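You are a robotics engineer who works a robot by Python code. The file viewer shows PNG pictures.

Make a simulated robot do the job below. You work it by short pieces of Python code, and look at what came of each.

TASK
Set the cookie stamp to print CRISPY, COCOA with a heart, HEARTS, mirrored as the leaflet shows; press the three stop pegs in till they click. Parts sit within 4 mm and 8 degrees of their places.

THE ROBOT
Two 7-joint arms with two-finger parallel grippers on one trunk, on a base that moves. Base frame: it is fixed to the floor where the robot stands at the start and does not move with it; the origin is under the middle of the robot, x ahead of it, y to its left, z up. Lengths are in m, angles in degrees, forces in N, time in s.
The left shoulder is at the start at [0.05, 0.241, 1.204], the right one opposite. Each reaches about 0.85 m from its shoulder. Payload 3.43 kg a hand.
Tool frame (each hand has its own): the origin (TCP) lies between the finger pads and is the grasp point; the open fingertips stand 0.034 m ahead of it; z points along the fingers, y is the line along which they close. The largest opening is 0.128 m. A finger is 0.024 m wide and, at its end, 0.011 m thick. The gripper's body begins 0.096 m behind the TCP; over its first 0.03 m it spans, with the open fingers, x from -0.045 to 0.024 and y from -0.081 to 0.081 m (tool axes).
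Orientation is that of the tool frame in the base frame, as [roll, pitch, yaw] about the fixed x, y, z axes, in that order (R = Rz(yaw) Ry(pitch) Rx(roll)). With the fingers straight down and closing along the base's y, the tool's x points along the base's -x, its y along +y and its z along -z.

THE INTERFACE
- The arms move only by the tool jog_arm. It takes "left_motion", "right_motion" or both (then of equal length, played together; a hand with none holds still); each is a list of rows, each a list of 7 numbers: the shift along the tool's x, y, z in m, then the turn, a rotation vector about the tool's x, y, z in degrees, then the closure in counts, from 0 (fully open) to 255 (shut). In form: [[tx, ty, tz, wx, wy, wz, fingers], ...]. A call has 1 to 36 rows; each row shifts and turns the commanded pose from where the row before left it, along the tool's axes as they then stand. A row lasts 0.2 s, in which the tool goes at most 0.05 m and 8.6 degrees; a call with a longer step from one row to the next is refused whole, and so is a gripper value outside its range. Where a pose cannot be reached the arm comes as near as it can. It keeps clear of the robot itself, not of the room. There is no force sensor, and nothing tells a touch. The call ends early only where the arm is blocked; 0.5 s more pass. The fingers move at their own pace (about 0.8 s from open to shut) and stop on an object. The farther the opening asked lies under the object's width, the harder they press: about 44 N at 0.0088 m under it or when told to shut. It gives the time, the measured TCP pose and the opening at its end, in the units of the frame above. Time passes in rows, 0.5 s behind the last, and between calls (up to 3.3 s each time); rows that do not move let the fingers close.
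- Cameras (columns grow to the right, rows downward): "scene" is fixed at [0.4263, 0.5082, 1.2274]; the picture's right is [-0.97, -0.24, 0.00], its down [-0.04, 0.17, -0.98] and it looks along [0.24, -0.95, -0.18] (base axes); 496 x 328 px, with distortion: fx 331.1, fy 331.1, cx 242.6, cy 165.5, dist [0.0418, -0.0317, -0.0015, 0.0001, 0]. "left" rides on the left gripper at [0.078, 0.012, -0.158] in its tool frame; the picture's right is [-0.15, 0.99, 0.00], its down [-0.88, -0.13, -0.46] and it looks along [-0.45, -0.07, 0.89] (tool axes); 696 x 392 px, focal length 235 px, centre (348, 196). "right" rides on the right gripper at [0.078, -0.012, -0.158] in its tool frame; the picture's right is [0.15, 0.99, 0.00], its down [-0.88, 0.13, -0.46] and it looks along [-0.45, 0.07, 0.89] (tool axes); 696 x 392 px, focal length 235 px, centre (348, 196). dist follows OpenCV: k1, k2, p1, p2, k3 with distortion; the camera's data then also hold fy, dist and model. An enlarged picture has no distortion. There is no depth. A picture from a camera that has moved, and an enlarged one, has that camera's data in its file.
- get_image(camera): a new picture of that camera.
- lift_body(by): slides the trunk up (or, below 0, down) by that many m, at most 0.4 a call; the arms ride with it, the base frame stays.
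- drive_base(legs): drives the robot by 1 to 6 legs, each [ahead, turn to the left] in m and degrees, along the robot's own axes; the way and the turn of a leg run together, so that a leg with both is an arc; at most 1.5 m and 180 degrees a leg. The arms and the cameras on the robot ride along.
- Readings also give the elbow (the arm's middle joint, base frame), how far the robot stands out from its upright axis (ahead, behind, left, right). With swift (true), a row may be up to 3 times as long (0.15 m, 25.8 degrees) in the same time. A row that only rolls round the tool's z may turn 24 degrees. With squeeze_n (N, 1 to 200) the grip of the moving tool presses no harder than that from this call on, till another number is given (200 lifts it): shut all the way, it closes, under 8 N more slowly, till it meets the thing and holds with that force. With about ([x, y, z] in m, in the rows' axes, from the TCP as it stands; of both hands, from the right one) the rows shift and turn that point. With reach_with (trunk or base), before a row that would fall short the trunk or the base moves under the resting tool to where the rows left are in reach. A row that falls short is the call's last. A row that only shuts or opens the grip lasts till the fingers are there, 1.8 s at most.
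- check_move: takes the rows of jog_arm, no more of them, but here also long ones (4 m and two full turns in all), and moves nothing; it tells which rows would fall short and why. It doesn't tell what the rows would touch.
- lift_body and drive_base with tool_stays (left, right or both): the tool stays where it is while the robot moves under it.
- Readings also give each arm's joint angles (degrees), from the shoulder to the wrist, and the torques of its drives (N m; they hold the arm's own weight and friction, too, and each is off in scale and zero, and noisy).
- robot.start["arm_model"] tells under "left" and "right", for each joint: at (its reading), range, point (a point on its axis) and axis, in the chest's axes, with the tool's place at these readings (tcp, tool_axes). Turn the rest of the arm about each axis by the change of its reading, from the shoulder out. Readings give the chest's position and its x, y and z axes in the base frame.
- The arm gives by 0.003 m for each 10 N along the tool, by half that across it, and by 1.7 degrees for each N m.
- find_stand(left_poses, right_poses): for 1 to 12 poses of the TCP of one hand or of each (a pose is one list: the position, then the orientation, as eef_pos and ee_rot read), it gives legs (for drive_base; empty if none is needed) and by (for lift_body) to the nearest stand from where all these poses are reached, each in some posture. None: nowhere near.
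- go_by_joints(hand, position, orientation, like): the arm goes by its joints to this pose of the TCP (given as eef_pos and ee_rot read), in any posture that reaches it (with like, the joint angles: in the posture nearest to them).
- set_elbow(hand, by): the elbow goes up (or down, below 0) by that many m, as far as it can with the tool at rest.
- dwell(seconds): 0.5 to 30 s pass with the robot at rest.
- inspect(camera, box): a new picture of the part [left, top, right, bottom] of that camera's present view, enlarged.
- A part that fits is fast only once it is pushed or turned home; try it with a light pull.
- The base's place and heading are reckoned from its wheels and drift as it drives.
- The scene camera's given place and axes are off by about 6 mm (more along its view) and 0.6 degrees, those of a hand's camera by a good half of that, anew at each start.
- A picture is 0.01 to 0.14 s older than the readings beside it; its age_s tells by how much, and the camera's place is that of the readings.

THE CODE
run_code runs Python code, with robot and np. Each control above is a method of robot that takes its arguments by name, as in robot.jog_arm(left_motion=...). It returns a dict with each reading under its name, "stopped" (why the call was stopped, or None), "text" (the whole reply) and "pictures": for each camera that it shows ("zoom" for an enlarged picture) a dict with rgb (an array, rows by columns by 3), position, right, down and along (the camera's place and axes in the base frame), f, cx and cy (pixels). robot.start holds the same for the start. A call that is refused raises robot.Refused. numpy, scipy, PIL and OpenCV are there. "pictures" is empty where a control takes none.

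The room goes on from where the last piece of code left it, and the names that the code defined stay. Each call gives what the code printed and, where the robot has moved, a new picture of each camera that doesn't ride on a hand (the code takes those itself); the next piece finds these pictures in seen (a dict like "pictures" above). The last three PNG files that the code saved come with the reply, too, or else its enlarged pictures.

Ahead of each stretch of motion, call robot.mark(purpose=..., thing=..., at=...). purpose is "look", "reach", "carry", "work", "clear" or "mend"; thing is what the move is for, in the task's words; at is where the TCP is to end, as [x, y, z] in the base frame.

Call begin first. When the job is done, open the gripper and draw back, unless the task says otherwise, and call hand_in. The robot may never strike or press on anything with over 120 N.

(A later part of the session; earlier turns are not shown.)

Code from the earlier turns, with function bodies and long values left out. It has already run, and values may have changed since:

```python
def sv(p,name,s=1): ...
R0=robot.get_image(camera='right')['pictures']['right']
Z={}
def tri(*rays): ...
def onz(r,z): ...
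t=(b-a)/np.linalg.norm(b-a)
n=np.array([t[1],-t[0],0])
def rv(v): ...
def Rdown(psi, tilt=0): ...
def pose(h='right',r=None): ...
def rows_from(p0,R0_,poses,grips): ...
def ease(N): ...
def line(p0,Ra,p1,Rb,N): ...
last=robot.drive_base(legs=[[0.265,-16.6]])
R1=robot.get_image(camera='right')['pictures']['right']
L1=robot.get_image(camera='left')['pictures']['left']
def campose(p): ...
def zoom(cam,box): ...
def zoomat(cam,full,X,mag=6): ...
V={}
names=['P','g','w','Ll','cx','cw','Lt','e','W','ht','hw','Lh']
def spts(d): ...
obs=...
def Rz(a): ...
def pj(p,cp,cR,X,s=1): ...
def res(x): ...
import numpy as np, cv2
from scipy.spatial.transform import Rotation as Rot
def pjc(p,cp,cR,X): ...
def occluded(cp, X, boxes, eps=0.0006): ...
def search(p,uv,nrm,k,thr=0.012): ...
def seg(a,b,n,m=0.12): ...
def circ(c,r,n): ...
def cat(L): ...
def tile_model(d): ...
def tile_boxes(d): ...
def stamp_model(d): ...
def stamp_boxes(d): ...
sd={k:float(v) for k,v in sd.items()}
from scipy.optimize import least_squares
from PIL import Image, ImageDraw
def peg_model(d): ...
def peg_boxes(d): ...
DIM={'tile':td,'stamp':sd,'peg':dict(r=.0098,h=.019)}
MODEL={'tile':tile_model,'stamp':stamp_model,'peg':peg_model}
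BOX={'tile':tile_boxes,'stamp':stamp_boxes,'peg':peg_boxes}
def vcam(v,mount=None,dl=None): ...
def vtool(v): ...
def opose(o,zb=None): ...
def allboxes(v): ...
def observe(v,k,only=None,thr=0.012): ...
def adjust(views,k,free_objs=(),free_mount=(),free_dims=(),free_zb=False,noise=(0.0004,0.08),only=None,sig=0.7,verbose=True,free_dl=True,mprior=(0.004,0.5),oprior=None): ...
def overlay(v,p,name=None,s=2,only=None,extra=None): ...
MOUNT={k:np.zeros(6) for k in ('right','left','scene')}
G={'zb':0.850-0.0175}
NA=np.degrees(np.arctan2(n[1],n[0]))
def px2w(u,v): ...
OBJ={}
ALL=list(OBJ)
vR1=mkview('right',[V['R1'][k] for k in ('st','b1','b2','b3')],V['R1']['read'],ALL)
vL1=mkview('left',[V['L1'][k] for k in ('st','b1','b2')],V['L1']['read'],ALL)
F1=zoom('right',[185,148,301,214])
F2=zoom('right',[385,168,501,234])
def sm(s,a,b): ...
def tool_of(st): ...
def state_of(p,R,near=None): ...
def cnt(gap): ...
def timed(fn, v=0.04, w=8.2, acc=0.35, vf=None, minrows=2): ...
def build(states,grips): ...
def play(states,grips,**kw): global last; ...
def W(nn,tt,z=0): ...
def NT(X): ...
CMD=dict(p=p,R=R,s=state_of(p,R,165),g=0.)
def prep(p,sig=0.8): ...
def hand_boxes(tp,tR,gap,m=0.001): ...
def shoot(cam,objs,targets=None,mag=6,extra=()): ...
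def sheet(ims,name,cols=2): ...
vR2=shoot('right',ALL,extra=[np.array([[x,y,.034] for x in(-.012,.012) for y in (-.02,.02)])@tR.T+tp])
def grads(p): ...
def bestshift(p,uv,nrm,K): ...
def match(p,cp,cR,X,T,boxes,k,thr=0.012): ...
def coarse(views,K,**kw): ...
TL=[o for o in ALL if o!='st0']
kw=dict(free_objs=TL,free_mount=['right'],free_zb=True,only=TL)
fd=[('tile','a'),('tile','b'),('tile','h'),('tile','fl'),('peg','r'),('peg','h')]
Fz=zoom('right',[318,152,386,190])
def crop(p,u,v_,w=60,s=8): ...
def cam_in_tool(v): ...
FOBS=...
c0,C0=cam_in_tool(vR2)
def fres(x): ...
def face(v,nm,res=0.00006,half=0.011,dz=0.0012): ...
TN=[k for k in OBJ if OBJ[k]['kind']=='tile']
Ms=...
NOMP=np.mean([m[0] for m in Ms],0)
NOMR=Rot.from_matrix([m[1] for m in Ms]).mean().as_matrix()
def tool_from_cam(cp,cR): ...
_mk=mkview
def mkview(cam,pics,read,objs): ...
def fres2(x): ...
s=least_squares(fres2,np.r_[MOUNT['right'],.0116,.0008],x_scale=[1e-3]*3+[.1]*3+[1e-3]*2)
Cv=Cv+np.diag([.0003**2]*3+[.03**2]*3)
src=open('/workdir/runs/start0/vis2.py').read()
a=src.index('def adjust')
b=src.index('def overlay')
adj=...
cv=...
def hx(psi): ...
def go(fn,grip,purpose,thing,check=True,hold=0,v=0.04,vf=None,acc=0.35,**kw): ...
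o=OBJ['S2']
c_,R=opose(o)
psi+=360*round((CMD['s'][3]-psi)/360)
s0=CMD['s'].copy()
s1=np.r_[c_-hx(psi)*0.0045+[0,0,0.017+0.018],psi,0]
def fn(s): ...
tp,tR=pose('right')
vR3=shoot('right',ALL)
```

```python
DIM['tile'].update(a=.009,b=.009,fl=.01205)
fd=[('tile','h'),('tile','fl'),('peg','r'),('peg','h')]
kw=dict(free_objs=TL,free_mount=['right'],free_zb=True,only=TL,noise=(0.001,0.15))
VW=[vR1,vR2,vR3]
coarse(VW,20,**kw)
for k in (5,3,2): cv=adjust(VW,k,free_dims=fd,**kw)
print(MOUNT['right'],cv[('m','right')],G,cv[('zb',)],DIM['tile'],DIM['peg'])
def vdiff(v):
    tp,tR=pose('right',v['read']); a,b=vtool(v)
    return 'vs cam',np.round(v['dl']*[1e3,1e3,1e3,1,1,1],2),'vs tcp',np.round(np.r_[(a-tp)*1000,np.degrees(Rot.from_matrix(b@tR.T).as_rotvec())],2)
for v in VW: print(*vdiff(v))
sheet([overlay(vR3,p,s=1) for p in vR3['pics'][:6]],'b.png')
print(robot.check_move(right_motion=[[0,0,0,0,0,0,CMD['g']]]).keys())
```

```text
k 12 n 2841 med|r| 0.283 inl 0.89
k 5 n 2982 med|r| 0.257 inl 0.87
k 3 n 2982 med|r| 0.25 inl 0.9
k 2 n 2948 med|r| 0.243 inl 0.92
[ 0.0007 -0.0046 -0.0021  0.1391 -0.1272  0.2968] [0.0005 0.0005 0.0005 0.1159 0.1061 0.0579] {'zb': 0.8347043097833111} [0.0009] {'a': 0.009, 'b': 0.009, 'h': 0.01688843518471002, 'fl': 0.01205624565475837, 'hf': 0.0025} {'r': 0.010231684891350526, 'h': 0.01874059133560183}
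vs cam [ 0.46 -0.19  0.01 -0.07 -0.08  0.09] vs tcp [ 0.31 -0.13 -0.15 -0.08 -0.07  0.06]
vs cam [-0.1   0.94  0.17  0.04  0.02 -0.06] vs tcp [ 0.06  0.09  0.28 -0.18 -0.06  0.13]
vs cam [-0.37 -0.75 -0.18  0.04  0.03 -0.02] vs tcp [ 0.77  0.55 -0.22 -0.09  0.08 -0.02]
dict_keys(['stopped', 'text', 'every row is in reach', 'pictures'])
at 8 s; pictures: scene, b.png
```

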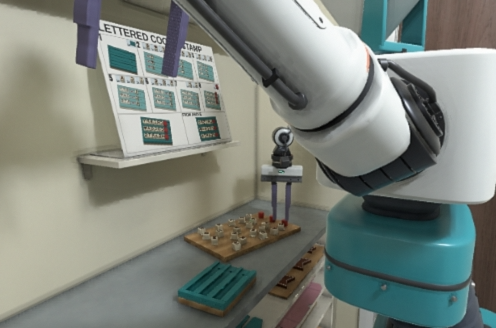

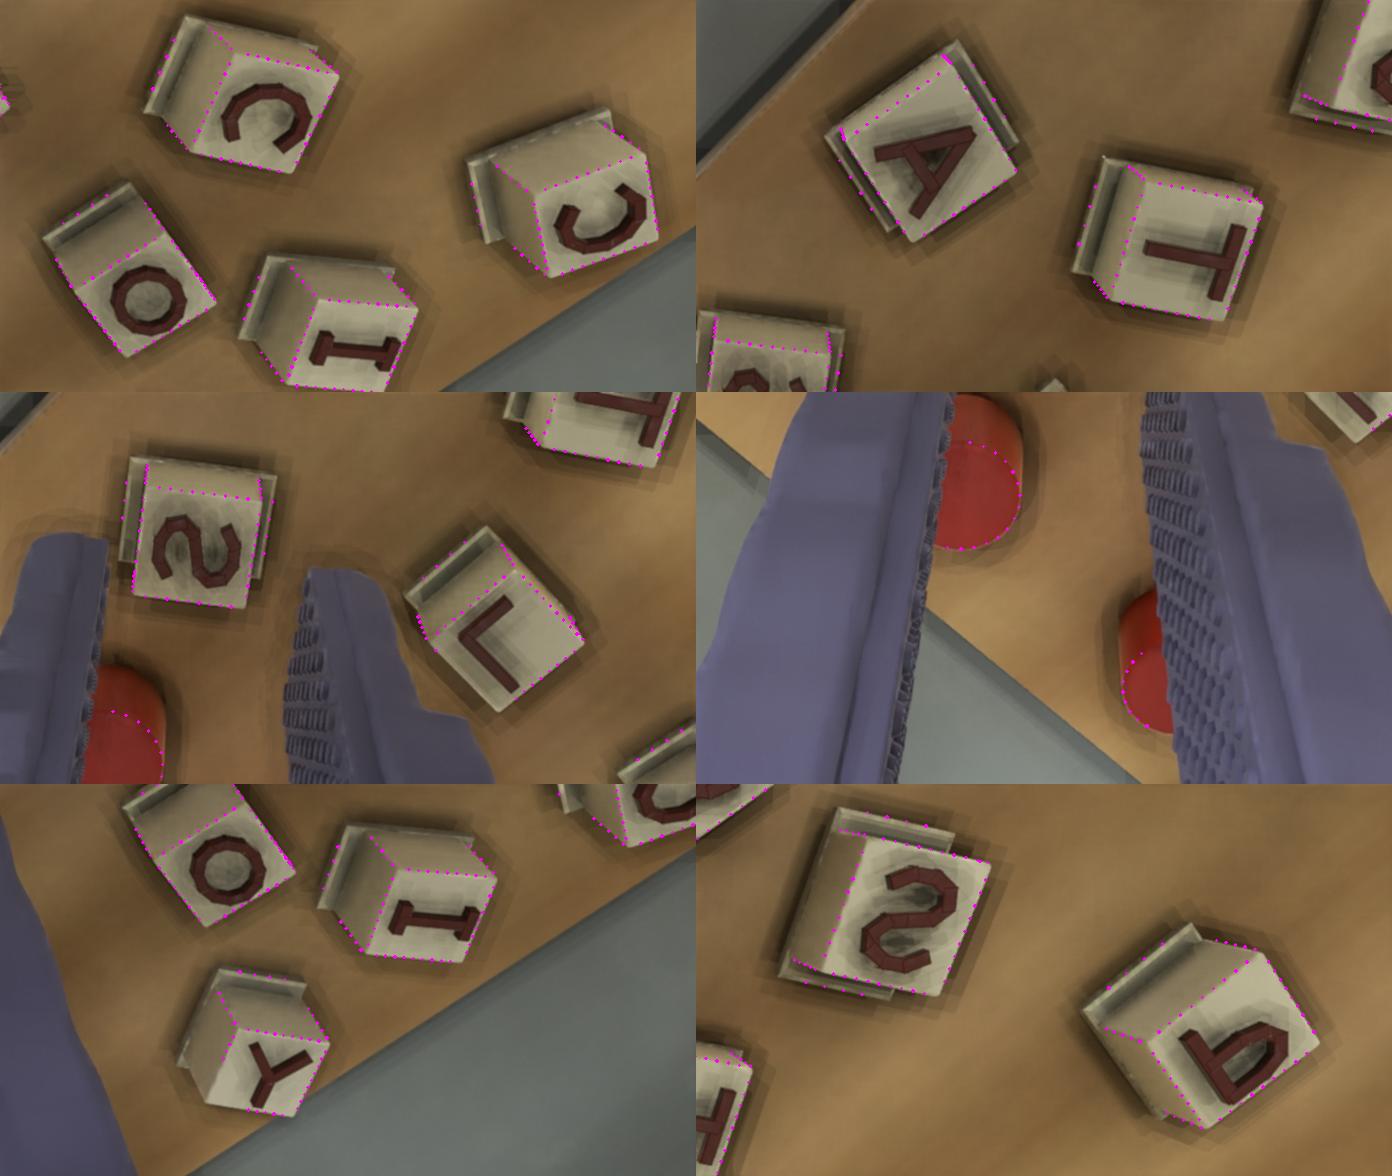

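```python
def mkview(cam,pics,read,objs):
    v=_mk(cam,pics,read,objs)
    if cam=='right': setavg(v)
    return v
def setavg(v):
    cp,cR=campose(v['pics'][0]); a,A=tool_from_cam(cp,cR); b,B=pose('right',v['read'])
    v['tp']=(a+b)/2; v['tR']=Rot.from_matrix([A,B]).mean().as_matrix(); v['cp']=v['tp']+v['tR']@NOMP; v['cR']=v['tR']@NOMR
    v['hands'][0]=(v['tp'],v['tR'],v['read']['right_finger_gap'])
for v in VW:
    a,A=vtool(v); setavg(v); v['dl']=np.r_[a-v['tp'],np.degrees(Rot.from_matrix(A@v['tR'].T).as_rotvec())]
def tile_model(d):
    a,b,h,fl,hf=d['a'],d['b'],d['h'],d['fl'],d['hf']; L=[]
    for s in (-1,1):
        L+=[seg((-a,s*b,h),(a,s*b,h),9),seg((s*a,-b,h),(s*a,b,h),9),seg((-a,s*fl,hf),(a,s*fl,hf),5,0.2)]
        for q in (-1,1): L.append(seg((s*a,q*b,h*0.3),(s*a,q*b,h),5))
    return cat(L)
MODEL['tile']=tile_model
Sz=[zoom('scene',b) for b in ([183,208,265,262],[222,203,304,257],[175,258,257,312])]
vS=mkview('scene',Sz,last,ALL)
vL=shoot('left',ALL); print(len(vL['pics']))
for v in (vS,vL):
    cm=v['cam']
    coarse([v],45,free_mount=[cm],only=TL); coarse([v],14,free_mount=[cm],only=TL)
    for k in (4,2): adjust([v],k,free_mount=[cm],only=TL)
    print(cm,MOUNT[cm])
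sheet([overlay(vS,p,s=2) for p in Sz],'a.png'); sheet([overlay(vL,p,s=1) for p in vL['pics']],'b.png')
```

```text
5
k 12 n 1153 med|r| 0.383 inl 0.74
k 12 n 1157 med|r| 0.348 inl 0.79
k 4 n 1191 med|r| 0.38 inl 0.73
k 2 n 1171 med|r| 0.308 inl 0.89
scene [ 0.0073 -0.0052 -0.01   -0.0318  0.174   0.097 ]
k 12 n 1175 med|r| 0.358 inl 0.87
k 12 n 1178 med|r| 0.35 inl 0.85
k 4 n 1211 med|r| 0.353 inl 0.87
k 2 n 1203 med|r| 0.338 inl 0.9
left [ 0.0026  0.0041 -0.0022 -0.1667  0.158   0.1946]
at 8 s; pictures: a.png, b.png
```

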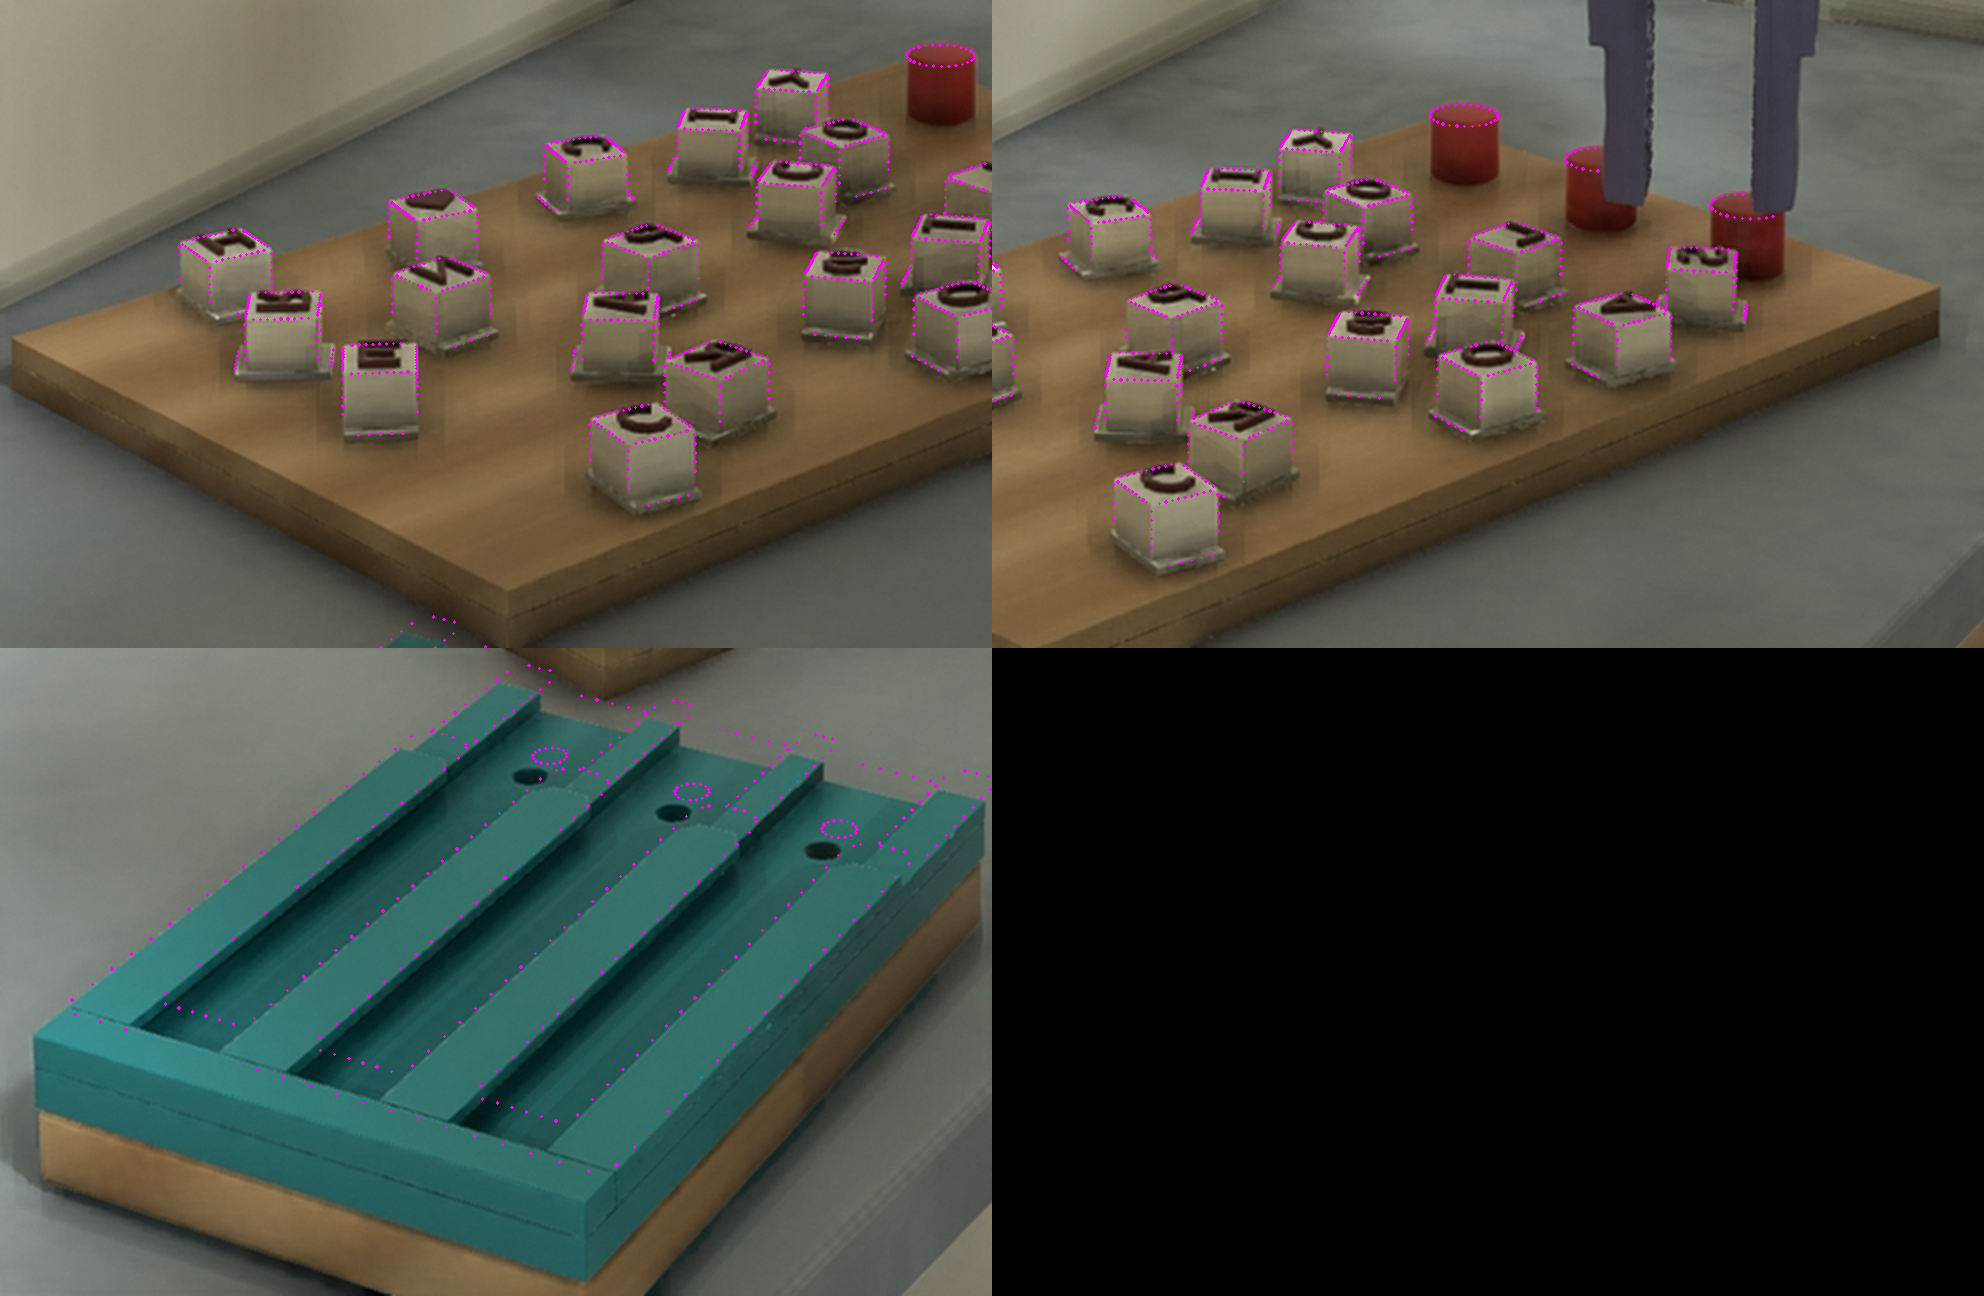

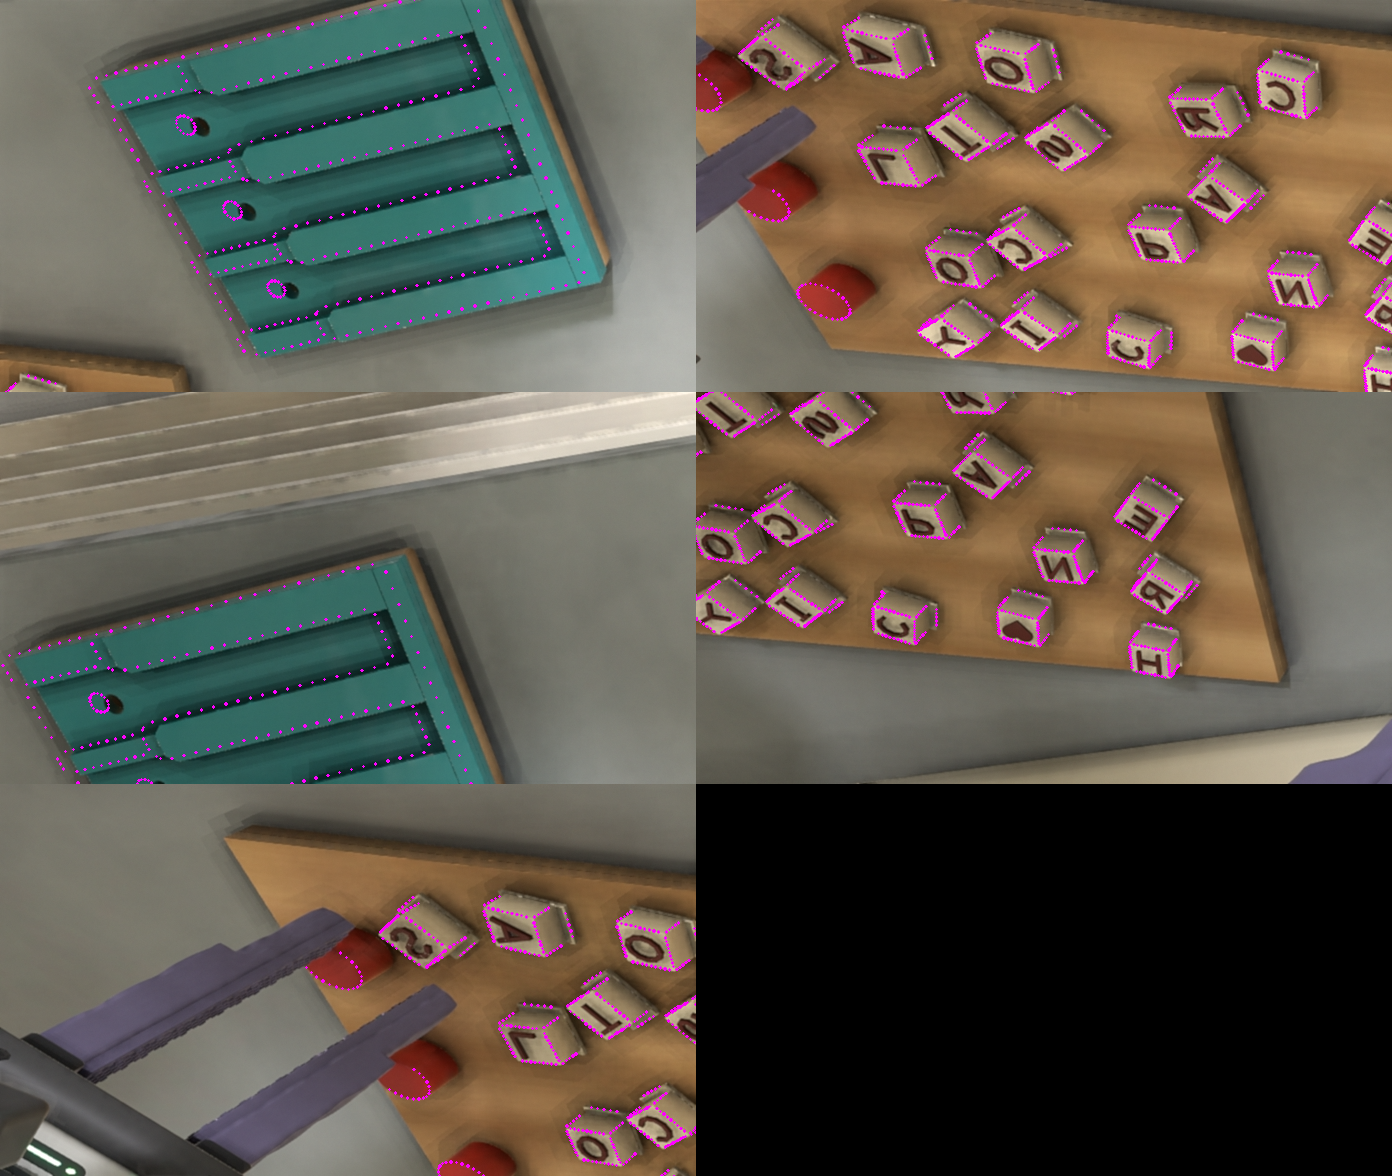

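```python
def vray(v,p,u,w,s=1):
    cp,cR=vcam(v); u=(u+.5)/s-.5; w=(w+.5)/s-.5
    d=cR@np.array([(u-p['cx'])/p['f'],(w-p['cy'])/p['f'],1]); return cp,d/np.linalg.norm(d)
def stres(x):
    d=dict(zip(names,x[:12])); sp=spts(d); out=[]
    for v,(p,s_,ob) in zip((vR1,vL1,vS),obs[:3]):
        cp,cR=vcam(v); X=np.array([sp[k] for k in ob])@Rz(x[15]).T+x[12:15]
        out.append((pj(p,cp,cR,X,s_)-np.array(list(ob.values()))).ravel())
    return np.concatenate(out)
vL1['cp'],vL1['cR'],vL1['tp']=vL['cp'],vL['cR'],vL['tp']
s=least_squares(stres,np.r_[[sd[k] for k in names],OBJ['st0']['q']],x_scale=[1e-3]*15+[1],loss='soft_l1')
print({k:round(float(x)*1000,2) for k,x in zip(names,s.x)},s.x[12:],np.sqrt(np.mean(s.fun**2)))
DIM['stamp'].update({k:float(x) for k,x in zip(names,s.x)}); OBJ['st0']['q']=s.x[12:].copy()
AV=[vR1,vR2,vR3,vS,vL]
fds=[('stamp',k) for k in ('P','g','w','Ll','Lt','W','Lh','rh','e','ht','hw')]
for k in (6,4,3,2): cv=adjust(AV,k,free_objs=ALL,free_mount=['right','left','scene'],free_zb=True,free_dims=fd+fds,noise=(0.0006,0.1))
print(MOUNT,G,OBJ['st0'],cv[('o','st0')]); print({kd:{k:round(x*1000,2) for k,x in d.items()} for kd,d in DIM.items()})
for v in VW: print(*vdiff(v))
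sheet([overlay(vS,Sz[2],s=2),overlay(vL,vL['pics'][0],s=2),overlay(vR2,vR2['pics'][0],s=2),overlay(vR1,vR1['pics'][0],s=2)],'a.png')
pA=zoom('left',[62,212,178,278]); pB=zoom('left',[230,195,346,261]); sheet([Image.fromarray(np.asarray(q['rgb'])).resize((1392,784)) for q in (pA,pB)],'b.png',cols=1)
```

```text
{'P': 33.02, 'g': 9.69, 'w': 12.75, 'Ll': 108.06, 'cx': 3.74, 'cw': 2.85, 'Lt': 145.68, 'e': 10.05, 'W': 55.65, 'ht': 6.6, 'hw': 3.9, 'Lh': 120.39} [  0.6497  -0.0733   0.844  -13.0003] 1.9041967811033045
k 6 n 6544 med|r| 0.275 inl 0.82
k 4 n 6562 med|r| 0.264 inl 0.87
k 3 n 6552 med|r| 0.255 inl 0.9
k 2 n 6499 med|r| 0.248 inl 0.92
{'right': array([ 0.0009, -0.0048, -0.0021,  0.0771, -0.1944,  0.2809]), 'left': array([ 0.0025,  0.0035, -0.0016, -0.1958,  0.109 ,  0.1813]), 'scene': array([ 0.008 , -0.0045, -0.0094,  0.0057,  0.1625,  0.1242])} {'zb': 0.8347406296108559} {'kind': 'stamp', 'q': array([  0.6495,  -0.0737,   0.8438, -13.0104])} [0.0007 0.0007 0.0007 0.0921]
{'tile': {'a': 9.0, 'b': 9.0, 'h': 16.89, 'fl': 12.06, 'hf': 2.5}, 'stamp': {'P': 33.0, 'g': 9.54, 'w': 12.61, 'Ll': 108.19, 'cx': 3.74, 'cw': 2.85, 'Lt': 145.94, 'e': 9.78, 'W': 55.89, 'ht': 6.56, 'hw': 3.98, 'Lh': 120.46, 'rh': 3.45}, 'peg': {'r': 10.19, 'h': 19.33}}
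vs cam [ 0.28 -0.11 -0.24 -0.04 -0.03  0.04] vs tcp [ 0.21 -0.08 -0.32 -0.05 -0.02  0.03]
vs cam [-0.21  0.33  0.25  0.01 -0.    0.02] vs tcp [-0.13 -0.1   0.31 -0.1  -0.04  0.11]
vs cam [-0.1  -0.28 -0.12  0.02  0.02 -0.04] vs tcp [ 0.47  0.38 -0.14 -0.05  0.05 -0.05]
at 8 s; pictures: a.png, b.png
```

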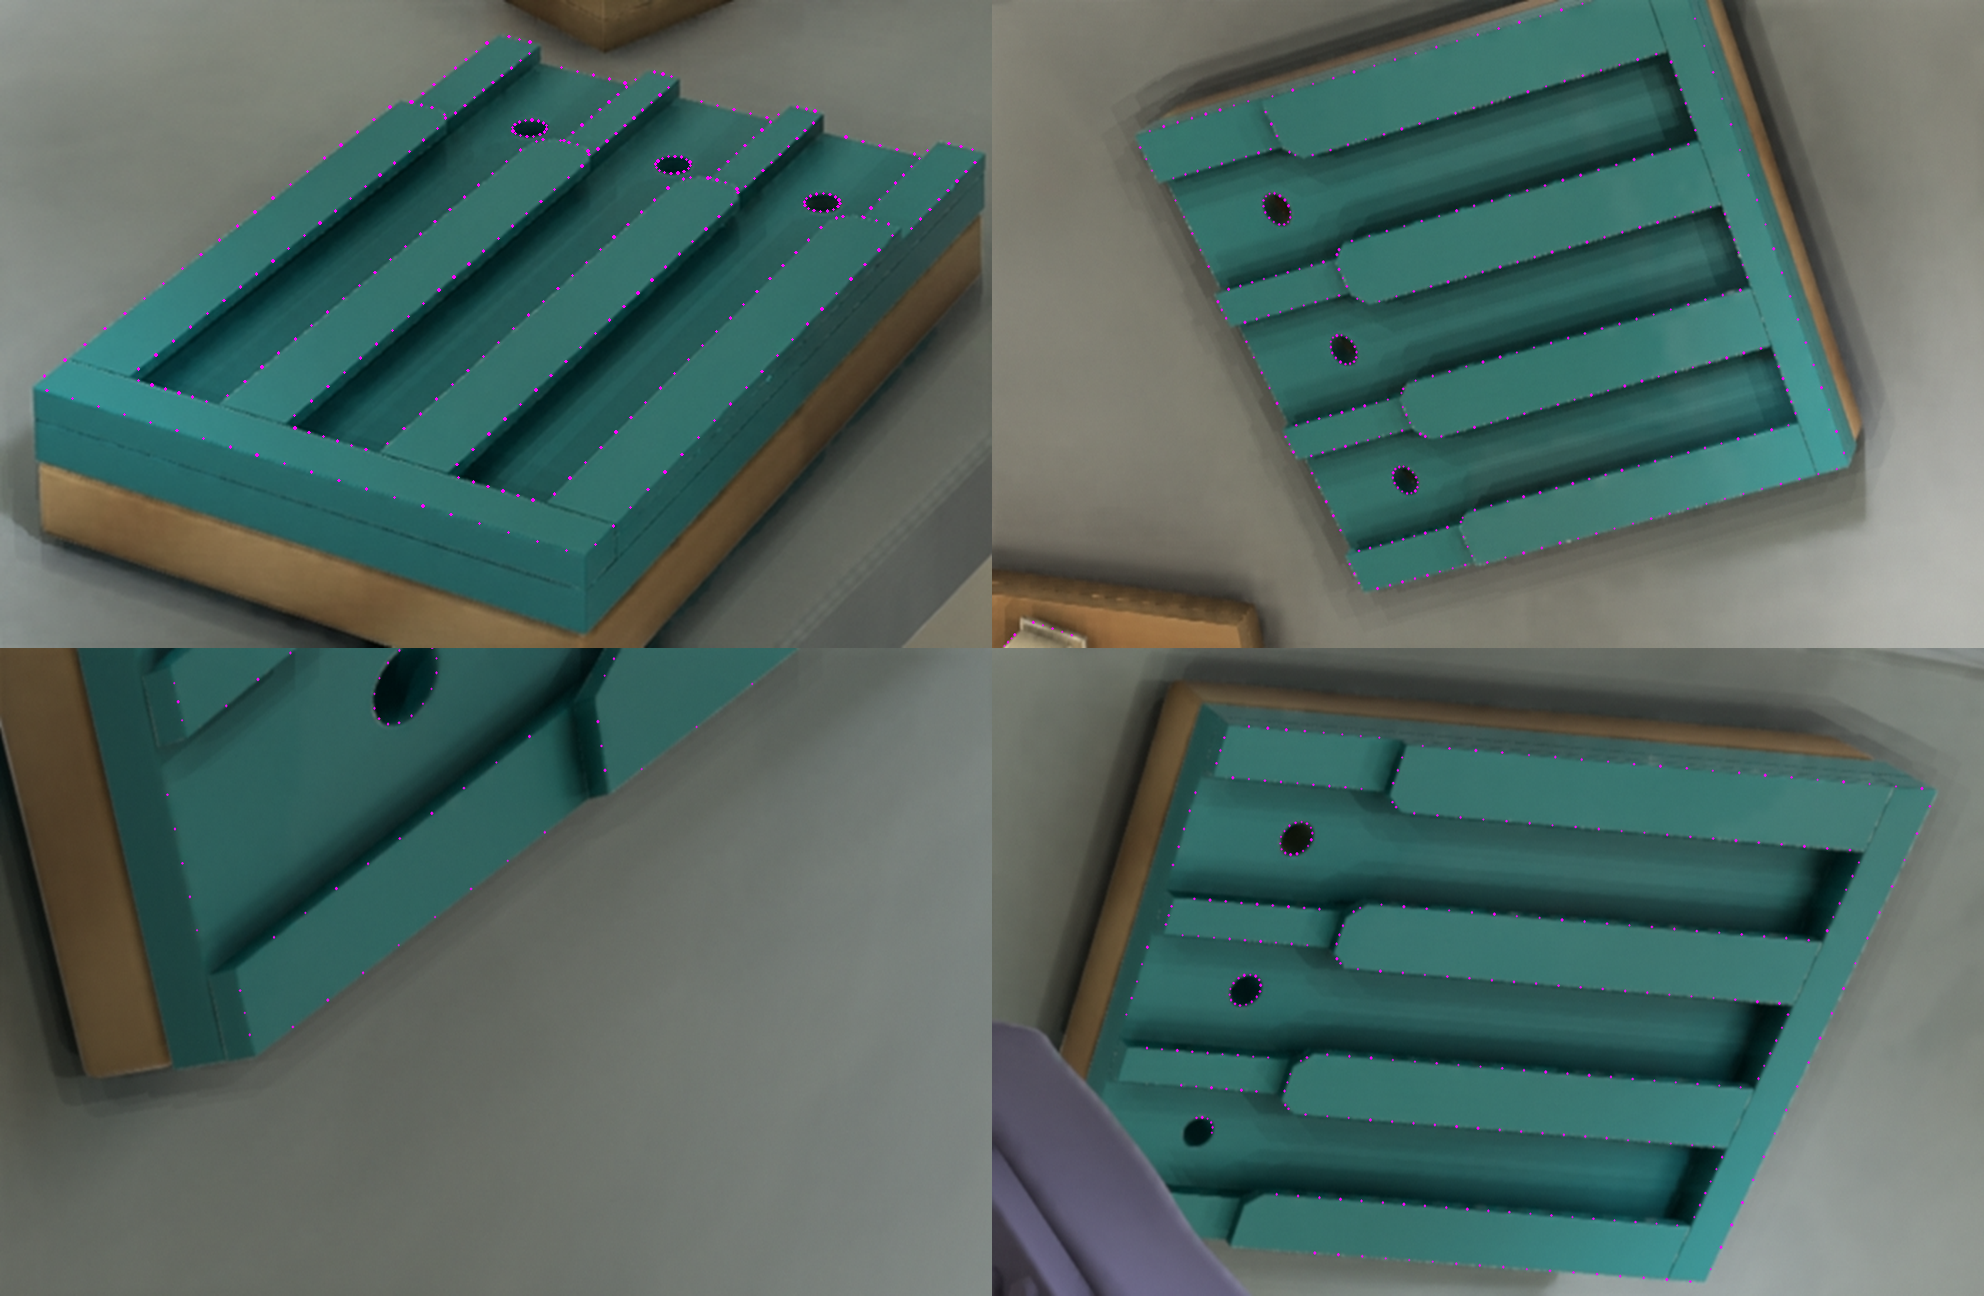

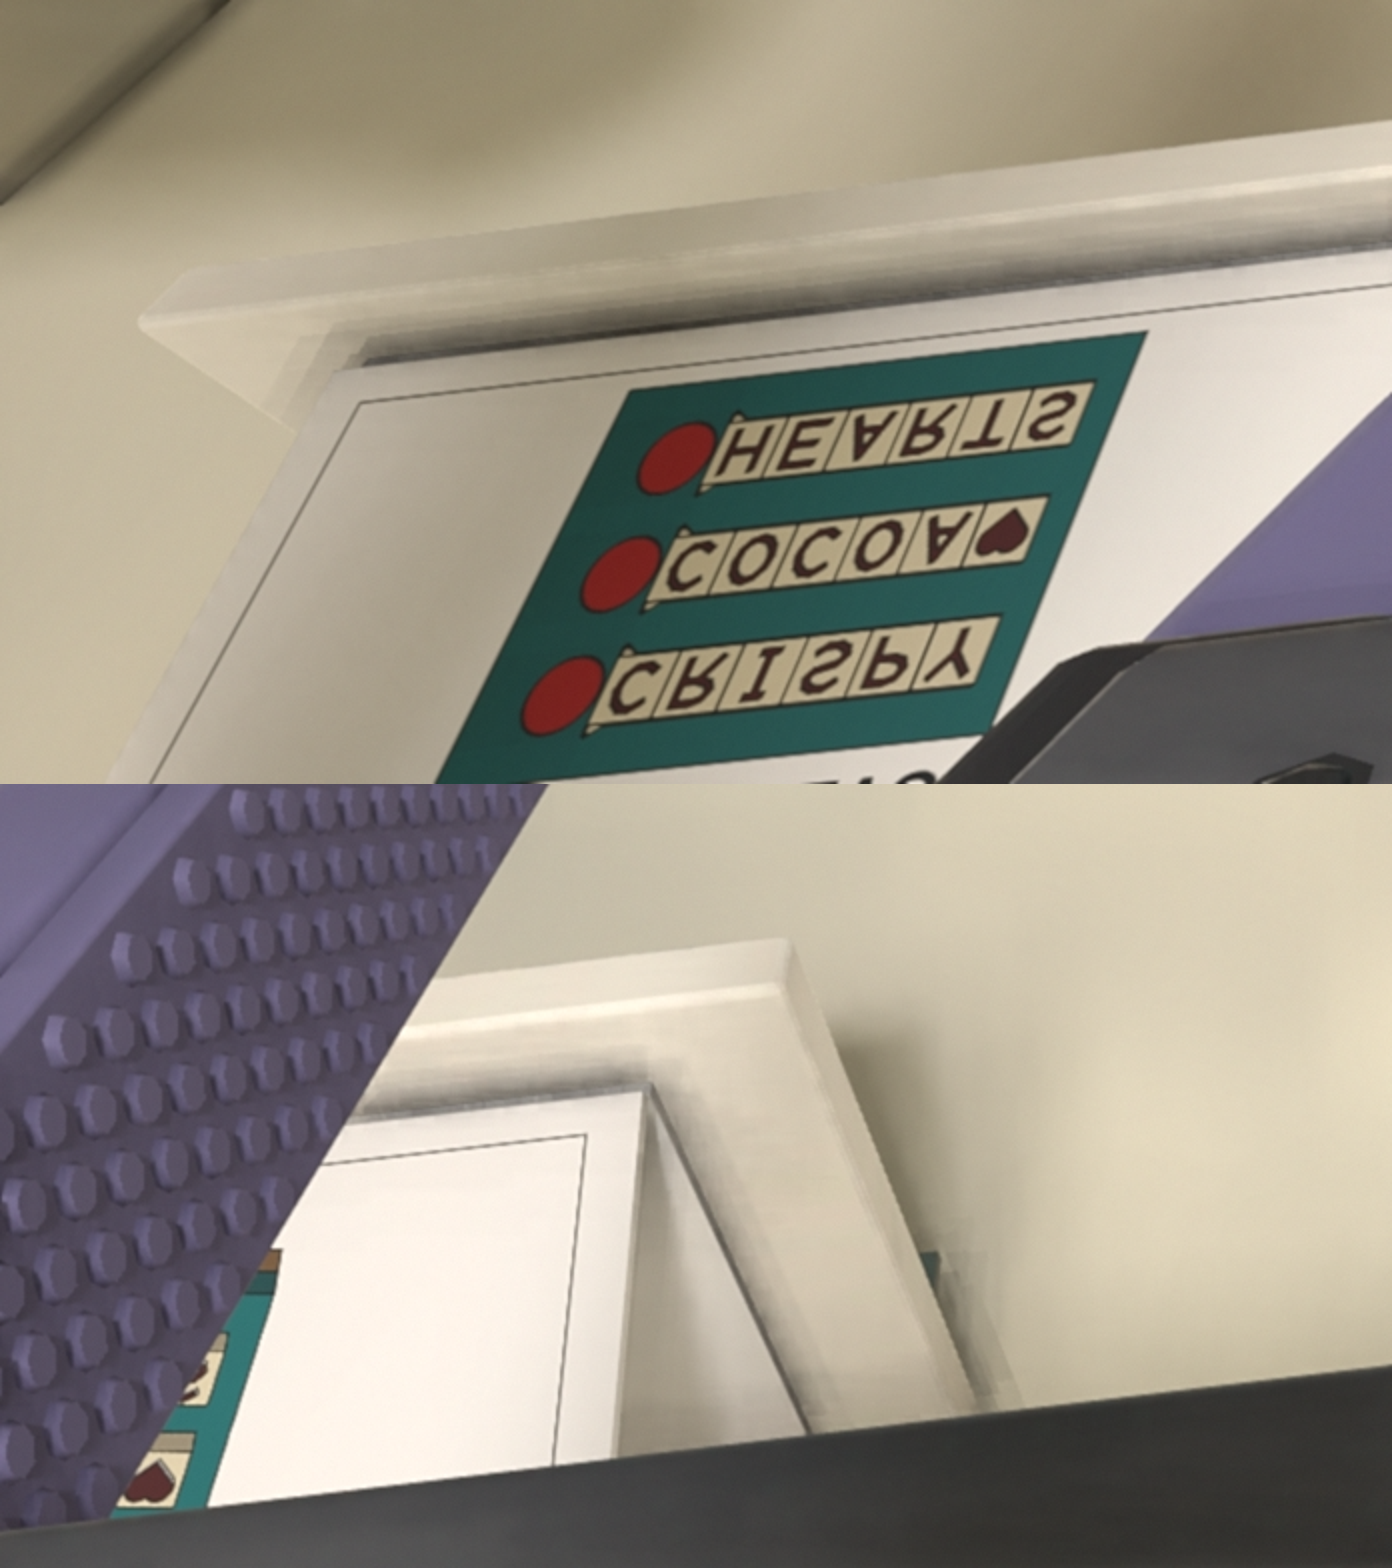

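```python
for nm,a,p,b in [('far top',(1343,343),pA,(137,323)),('far bot',(1343,372),pA,(188,268)),('near top',(434,505),pB,(781,992-784)),('near bot',(437,548),pB,(791,938-784)),('leaf near',(478,465),pB,(642,1091-784))]:
    X,e=tri(vray(vS,Z['sh'],*a,3),vray(vL,p,*b,2)); print(nm,NT(X),e)
X,e=tri(vray(vS,Z['f'],748,48,2.5),vray(vL,L1,175,411,2)); print('corner',NT(X),e)
X,e=tri(vray(vS,Z['f'],446,674,2.5),vray(vL,vL['pics'][0],188,383,1)); print('board foot',NT(X),e)
for q in [(900,782),(1390,708)]: print('wall',NT(onz(vray(vL,vL['pics'][3],q[0]-696,q[1]-392),0.822)))
print('wall',NT(onz(vray(vL,L1,830,328,2),0.822)), NT(onz(vray(vR2,vR2['full'],1390,310,2),0.822)),NT(onz(vray(vR2,vR2['full'],865,540,2),0.822)))
for k,o in OBJ.items(): print(k,NT(np.r_[o['q'][:2],0])[:2],round((o['q'][3]+90-NA+180)%360-180,1))
```

```text
far top [ 0.8075 -0.3126  1.1207] [0.02, 0.02]
far bot [ 0.8081 -0.3142  1.1079] [0.39, 0.39]
near top [0.815  0.1621 1.1188] [0.56, 0.56]
near bot [0.8143 0.1626 1.1069] [0.48, 0.48]
leaf near [0.8281 0.1352 1.1252] [0.21, 0.21]
corner [ 0.9432 -0.6688  0.8167] [0.75, 0.75]
board foot [ 0.7239 -0.0841  0.8153] [2.67, 2.67]
wall [ 0.9475 -0.3867  0.822 ]
wall [ 0.9437 -0.0911  0.822 ]
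wall [0.9561 0.4791 0.822 ] [0.952  0.0929 0.822 ] [ 0.9466 -0.3186  0.822 ]
R1 [ 0.8339 -0.1528] -146.7
HT [ 0.8421 -0.2308] -30.2
C1 [ 0.8303 -0.2891] 54.4
I [ 0.8123 -0.3287] 23.4
Y [ 0.8096 -0.3702] 108.0
N [ 0.8116 -0.1904] -16.3
E [ 0.7931 -0.1372] 125.4
P [ 0.7776 -0.2381] -15.8
O1 [ 0.7743 -0.3381] -21.9
C2 [ 0.7692 -0.3016] -163.8
A1 [ 0.7601 -0.1953] 27.9
S1 [ 0.7245 -0.2481] -72.2
R2 [ 0.7217 -0.1782] -100.8
C3 [ 0.7173 -0.1365] 151.4
L [ 0.7216 -0.3265] -16.4
T [ 0.7134 -0.2861] 18.3
O2 [ 0.6878 -0.2439] 65.1
A2 [ 0.673  -0.2926] 64.0
S2 [ 0.6701 -0.3369] 21.5
H [ 0.8722 -0.1785] -26.2
peg1 [ 0.6743 -0.3772] 106.7
peg2 [ 0.7269 -0.3926] 111.4
peg3 [ 0.7796 -0.4081] 118.7
st0 [0.6434 0.1155] 93.6
at 8 s; pictures: none, as the robot has not moved
```

```python
code6=r'''
RW=np.array([n,t,[0,0,1.]]).T
def wbox(lo,hi,rot=0): return (np.zeros(3),RW@Rz(rot),np.array(lo,float),np.array(hi,float))
ROOM={'shelf':wbox((0.8115,-0.303,1.106),(1.0,0.178,1.122),-0.85),'leaflet':wbox((0.825,-0.275,1.12),(1.0,0.15,1.45),-0.85),
      'wall':wbox((0.947,-1,0.5),(1.2,1,2),-0.6),'side':wbox((0,-1,0.5),(1.2,-0.665,2)),'bracket':wbox((0.90,-0.30,1.06),(1.0,0.17,1.11))}
def bdist(X,b):
    o,R,lo,hi=b; x=(X-o)@R; d=np.maximum(np.array(lo)-x,x-np.array(hi))
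    return np.linalg.norm(np.maximum(d,0),axis=-1)+np.minimum(d.max(-1),0)
def surf(lo,hi,st):
    ax=[np.linspace(a,b,max(2,int(np.ceil((b-a)/st))+1)) for a,b in zip(lo,hi)]
    P=np.stack(np.meshgrid(*ax,indexing='ij'),-1).reshape(-1,3)
    return P[(np.isclose(P,lo)|np.isclose(P,hi)).any(1)]
th_=np.radians(np.arange(0,360,15))
BODY=np.concatenate([surf((-0.026,-0.078,-0.14),(0.026,0.078,-0.094),0.012),surf((-0.049,-0.03,-0.135),(-0.026,0.03,-0.094),0.012),surf((0.064,-0.034,-0.2),(0.108,0.01,-0.15),0.011)]+
    [np.stack([0.038*np.cos(th_),0.038*np.sin(th_),0*th_+z],1) for z in np.arange(-0.22,-0.13,0.015)])
def fingerpts(gap):
    L=[]
    for s in (-1,1):
        for z0,z1,th,wd in ((0.0,0.034,0.0118,0.012),(-0.03,0.0,0.019,0.0135)):
            ys=sorted((s*gap/2,s*(gap/2+th))); L.append(surf((-wd,ys[0],z0),(wd,ys[1],z1),0.003 if z1>0 else 0.006))
    return np.concatenate(L)
def room_clear(st):
    p,R=tool_of(st); X=BODY@R.T+p; Wc=p-R[:,2]*0.236
    return min((min(bdist(X,b).min(),bdist(Wc,b)-0.043),k) for k,b in ROOM.items())
def obj_clear(X,objs):
    best=(1,None); c0=X.mean(0)
    for nm in objs:
        o=OBJ[nm]; c,R=opose(o); kd=o['kind']
        if kd!='stamp' and np.linalg.norm(c-c0)>0.12: continue
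        if kd=='peg':
            x=X-c; d=np.stack([np.linalg.norm(x[:,:2],axis=1)-DIM['peg']['r'],x[:,2]-DIM['peg']['h']],1); d=(np.linalg.norm(np.maximum(d,0),axis=1)+np.minimum(d.max(1),0)).min()
        else:
            B=BOX[kd](DIM[kd])+([((-.007,-.007,0),(.007,.007,DIM['tile']['h']+.0016))] if kd=='tile' else [])
            d=min(bdist(X,(c,R,lo,hi)).min() for lo,hi in B)
        best=min(best,(d,nm))
    return best
def finger_clear(st,gap,objs):
    p,R=tool_of(st); return obj_clear(fingerpts(gap)@R.T+p,objs)
def wrap(a): return (a+180)%360-180
def grasp_state(nm,side,tilt,low=0.0088,off=None):
    # side: direction of tool x in the tile's frame: 180 = letter's left (leading), 0 = right (trailing), 90 = up, 270 = down
    o=OBJ[nm]; c,R=opose(o); psi=NA+25+wrap(o['q'][3]+side-NA-25); th=np.radians(tilt); h=DIM['tile']['h']
    zc=low+0.012*abs(np.sin(th)); dep=h-low
    if off is None:
        if side in (90,270):
            xl=0.012*np.cos(th)*np.sign(tilt); off=0 if abs(tilt)<3 else -(xl-np.sign(tilt)*0.002)*min(1,abs(tilt)/25)
        else:
            lead=1 if side==180 else -1; tl=th*lead
            if tl>=0: front=0.012*np.cos(tl)+dep*np.tan(tl)
            else:
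                a=-tl; front=0.012*np.cos(a) if 0.024*np.sin(a)<dep else -0.012*np.cos(a)+dep/np.tan(a)
            off=lead*(0.009-0.0015-front)
    return np.r_[c+hx(psi)*off+[0,0,zc],psi,tilt]
'''
open('/workdir/runs/start0/col.py','w').write(code6); exec(code6)
for X in (W(0.8075,-0.3126,1.12),W(0.815,0.1621,1.12)): print(bdist(X,ROOM['shelf']))
BOARD=[k for k in OBJ if k!='st0']
for nm in TN:
    out=[]
    for side in (180,0,90,270):
        for tilt in sorted(np.arange(-45,46,1.),key=abs):
            st=grasp_state(nm,side,tilt); up=st+[0,0,0.024,0,0]
            rc=min(room_clear(st),room_clear(up))
            if rc[0]>0.012:
                fc=finger_clear(st,0.026,[k for k in BOARD if k!=nm]); out.append(f"side {side} psi {st[3]-NA:.0f} tilt {tilt:.0f} f {fc[0]*1000:.1f}{fc[1]}"); break
    print(nm,' | '.join(out))
```

```text
-0.000548486121196512
-0.0010056028646380222
R1 side 0 psi 123 tilt 33 f 6.8N | side 90 psi -147 tilt 24 f 5.8H | side 270 psi 33 tilt -42 f 5.7E
HT side 0 psi -120 tilt 34 f 11.6N | side 270 psi 150 tilt 26 f 21.7C1
C1 side 180 psi 144 tilt 23 f 5.6I | side 90 psi 54 tilt -41 f 17.8I | side 270 psi -126 tilt 22 f 23.5I
I side 180 psi 113 tilt -30 f 1.1O1 | side 0 psi -67 tilt 9 f 1.3O1 | side 90 psi 23 tilt -33 f 4.4Y | side 270 psi 203 tilt 13 f 4.1Y
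Y side 180 psi 198 tilt 1 f 4.0I | side 0 psi 18 tilt -21 f 4.0I | side 90 psi 108 tilt -19 f 10.3O1 | side 270 psi -72 tilt 0 f 11.2peg3
N side 0 psi -106 tilt 39 f 12.3HT | side 90 psi -16 tilt -36 f 5.2R1 | side 270 psi 164 tilt 15 f 4.9R1
E side 180 psi -145 tilt 12 f 2.2R1 | side 0 psi 35 tilt -31 f 3.5R1 | side 90 psi 125 tilt 16 f 9.3R1 | side 270 psi -55 tilt -40 f 12.9R1
P side 180 psi 74 tilt -19 f 13.7S1 | side 0 psi -106 tilt 19 f 13.7S1 | side 90 psi -16 tilt -28 f 13.8A1 | side 270 psi 164 tilt 6 f 11.8A1
O1 side 180 psi 68 tilt -19 f 6.9I | side 0 psi -112 tilt 3 f 6.9I | side 90 psi -22 tilt -28 f 3.2I | side 270 psi 158 tilt 6 f 1.6C2
C2 side 180 psi -74 tilt 17 f 15.0L | side 0 psi 106 tilt 12 f 14.9T | side 90 psi 196 tilt 5 f -0.4O1 | side 270 psi 16 tilt -24 f -0.1O1
A1 side 180 psi 118 tilt 4 f 10.6N | side 0 psi -62 tilt -27 f 10.8N | side 90 psi 28 tilt -21 f 8.4P | side 270 psi -152 tilt 2 f 6.9R2
S1 side 180 psi 18 tilt 7 f -1.0T | side 0 psi 198 tilt 0 f -1.0T | side 90 psi -72 tilt 0 f -0.3O2 | side 270 psi 108 tilt 0 f -0.3O2
R2 side 180 psi -11 tilt 7 f 4.1C3 | side 0 psi 169 tilt 0 f 4.2C3 | side 90 psi -101 tilt 0 f 3.6A1 | side 270 psi 79 tilt 0 f 3.6A1
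C3 side 180 psi -119 tilt 0 f 14.8R2 | side 0 psi 61 tilt 0 f 14.8R2 | side 90 psi 151 tilt 0 f 3.9R2 | side 270 psi -29 tilt 7 f 4.6R2
L side 180 psi 74 tilt 0 f 11.7S2 | side 0 psi -106 tilt 0 f 11.7S2 | side 90 psi -16 tilt 7 f 3.2T | side 270 psi 164 tilt 0 f 4.7T
T side 180 psi 108 tilt 0 f 2.9A2 | side 0 psi -72 tilt 0 f 2.9A2 | side 90 psi 18 tilt 6 f 3.1S1 | side 270 psi 198 tilt 0 f 1.5S1
O2 side 180 psi 155 tilt 0 f 5.9S1 | side 0 psi -25 tilt -3 f 5.5S1 | side 90 psi 65 tilt 0 f -1.6S1 | side 270 psi -115 tilt 0 f -1.6S1
A2 side 180 psi 154 tilt 0 f 3.5S2 | side 0 psi -26 tilt 0 f 3.5S2 | side 90 psi 64 tilt 0 f 5.2T | side 270 psi -116 tilt 0 f 5.2T
S2 side 180 psi 111 tilt 0 f 12.5peg1 | side 0 psi -69 tilt 0 f 12.5peg1 | side 90 psi 21 tilt 0 f 4.1peg1 | side 270 psi 201 tilt 0 f 4.1peg1
H side 270 psi 154 tilt 32 f 22.6R1
at 8 s; pictures: none, as the robot has not moved
```

```python
def vstate(v): return state_of(*vtool(v),CMD['s'][3])
def vroll(v): return np.degrees(np.arcsin(vtool(v)[1][2,1]))
act=vstate(vR3); tg=grasp_state('S2',180,0); print('actual-cmd',(act-CMD['s'])*[1e3,1e3,1e3,1,1],'roll',vroll(vR3),'target',tg)
s0=CMD['s'].copy(); s1=s0+tg-act
def down(s0,s1,a=0.55):
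    def fn(s):
        r=s0+(s1-s0)*min(1,s/a); r[2]=s0[2]+(s1[2]-s0[2])*s; return r
    return fn
fn=down(s0,s1); S=timed(fn,v=0.012); sts=[fn(s) for s in S]; gr=[CMD['g']]*len(sts)
GRIP=cnt(0.012)
robot.mark(purpose='reach',thing='letter tile S',at=tool_of(s1)[0].tolist())
play(sts+[sts[-1]]*2,gr+[CMD['g'],GRIP],squeeze_n=15)
vR4=shoot('right',ALL,targets=['S2','A2','T','L','O2','S1','C2','O1','P','A1']); print(len(vR4['pics']))
oth=[k for k in TL if k!='S2']
coarse([vR4],14,only=oth,noise=(.002,.3))
for k in (3,2): adjust([vR4],k,only=oth,noise=(.002,.3))
print(*vdiff(vR4)); print('actual-target',(vstate(vR4)-tg)*[1e3,1e3,1e3,1,1],vroll(vR4))
pz=zoomat('right',vR4['full'],opose(OBJ['S2'])[0]+[0,0,0.01],mag=6); overlay(vR4,pz,'a.png',s=2)
sv(zoom('scene',[250,200,305,236]),'b.png',2)
```

```text
actual-cmd [ 0.9669 -0.4584  0.893  -0.1198 -0.0573] roll 0.04882323371773529 target [ 0.5459 -0.5192  0.8435 94.8276  0.    ]
rows 7 stopped None tip err mm [ 1.4 -0.3  1.2] psi,tilt,roll err [-0.05 -0.06] -0.0 gap 0.0172 q [-53.2, 124.4, 22.1, 106.0, -77.2, 51.1, -77.9] chest [0.2574, -0.0399, 1.205] t 10.7
8
k 12 n 551 med|r| 0.265 inl 0.86
k 3 n 597 med|r| 0.279 inl 0.88
k 2 n 596 med|r| 0.27 inl 0.89
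vs cam [-0.34 -0.83  0.05  0.05  0.08  0.04] vs tcp [-0.32  0.07 -0.1   0.02  0.07  0.09]
actual-target [ 0.026   0.1936  0.1579  0.1634 -0.0302] -0.06641069971072637
at 11 s; pictures: scene, a.png, b.png
```

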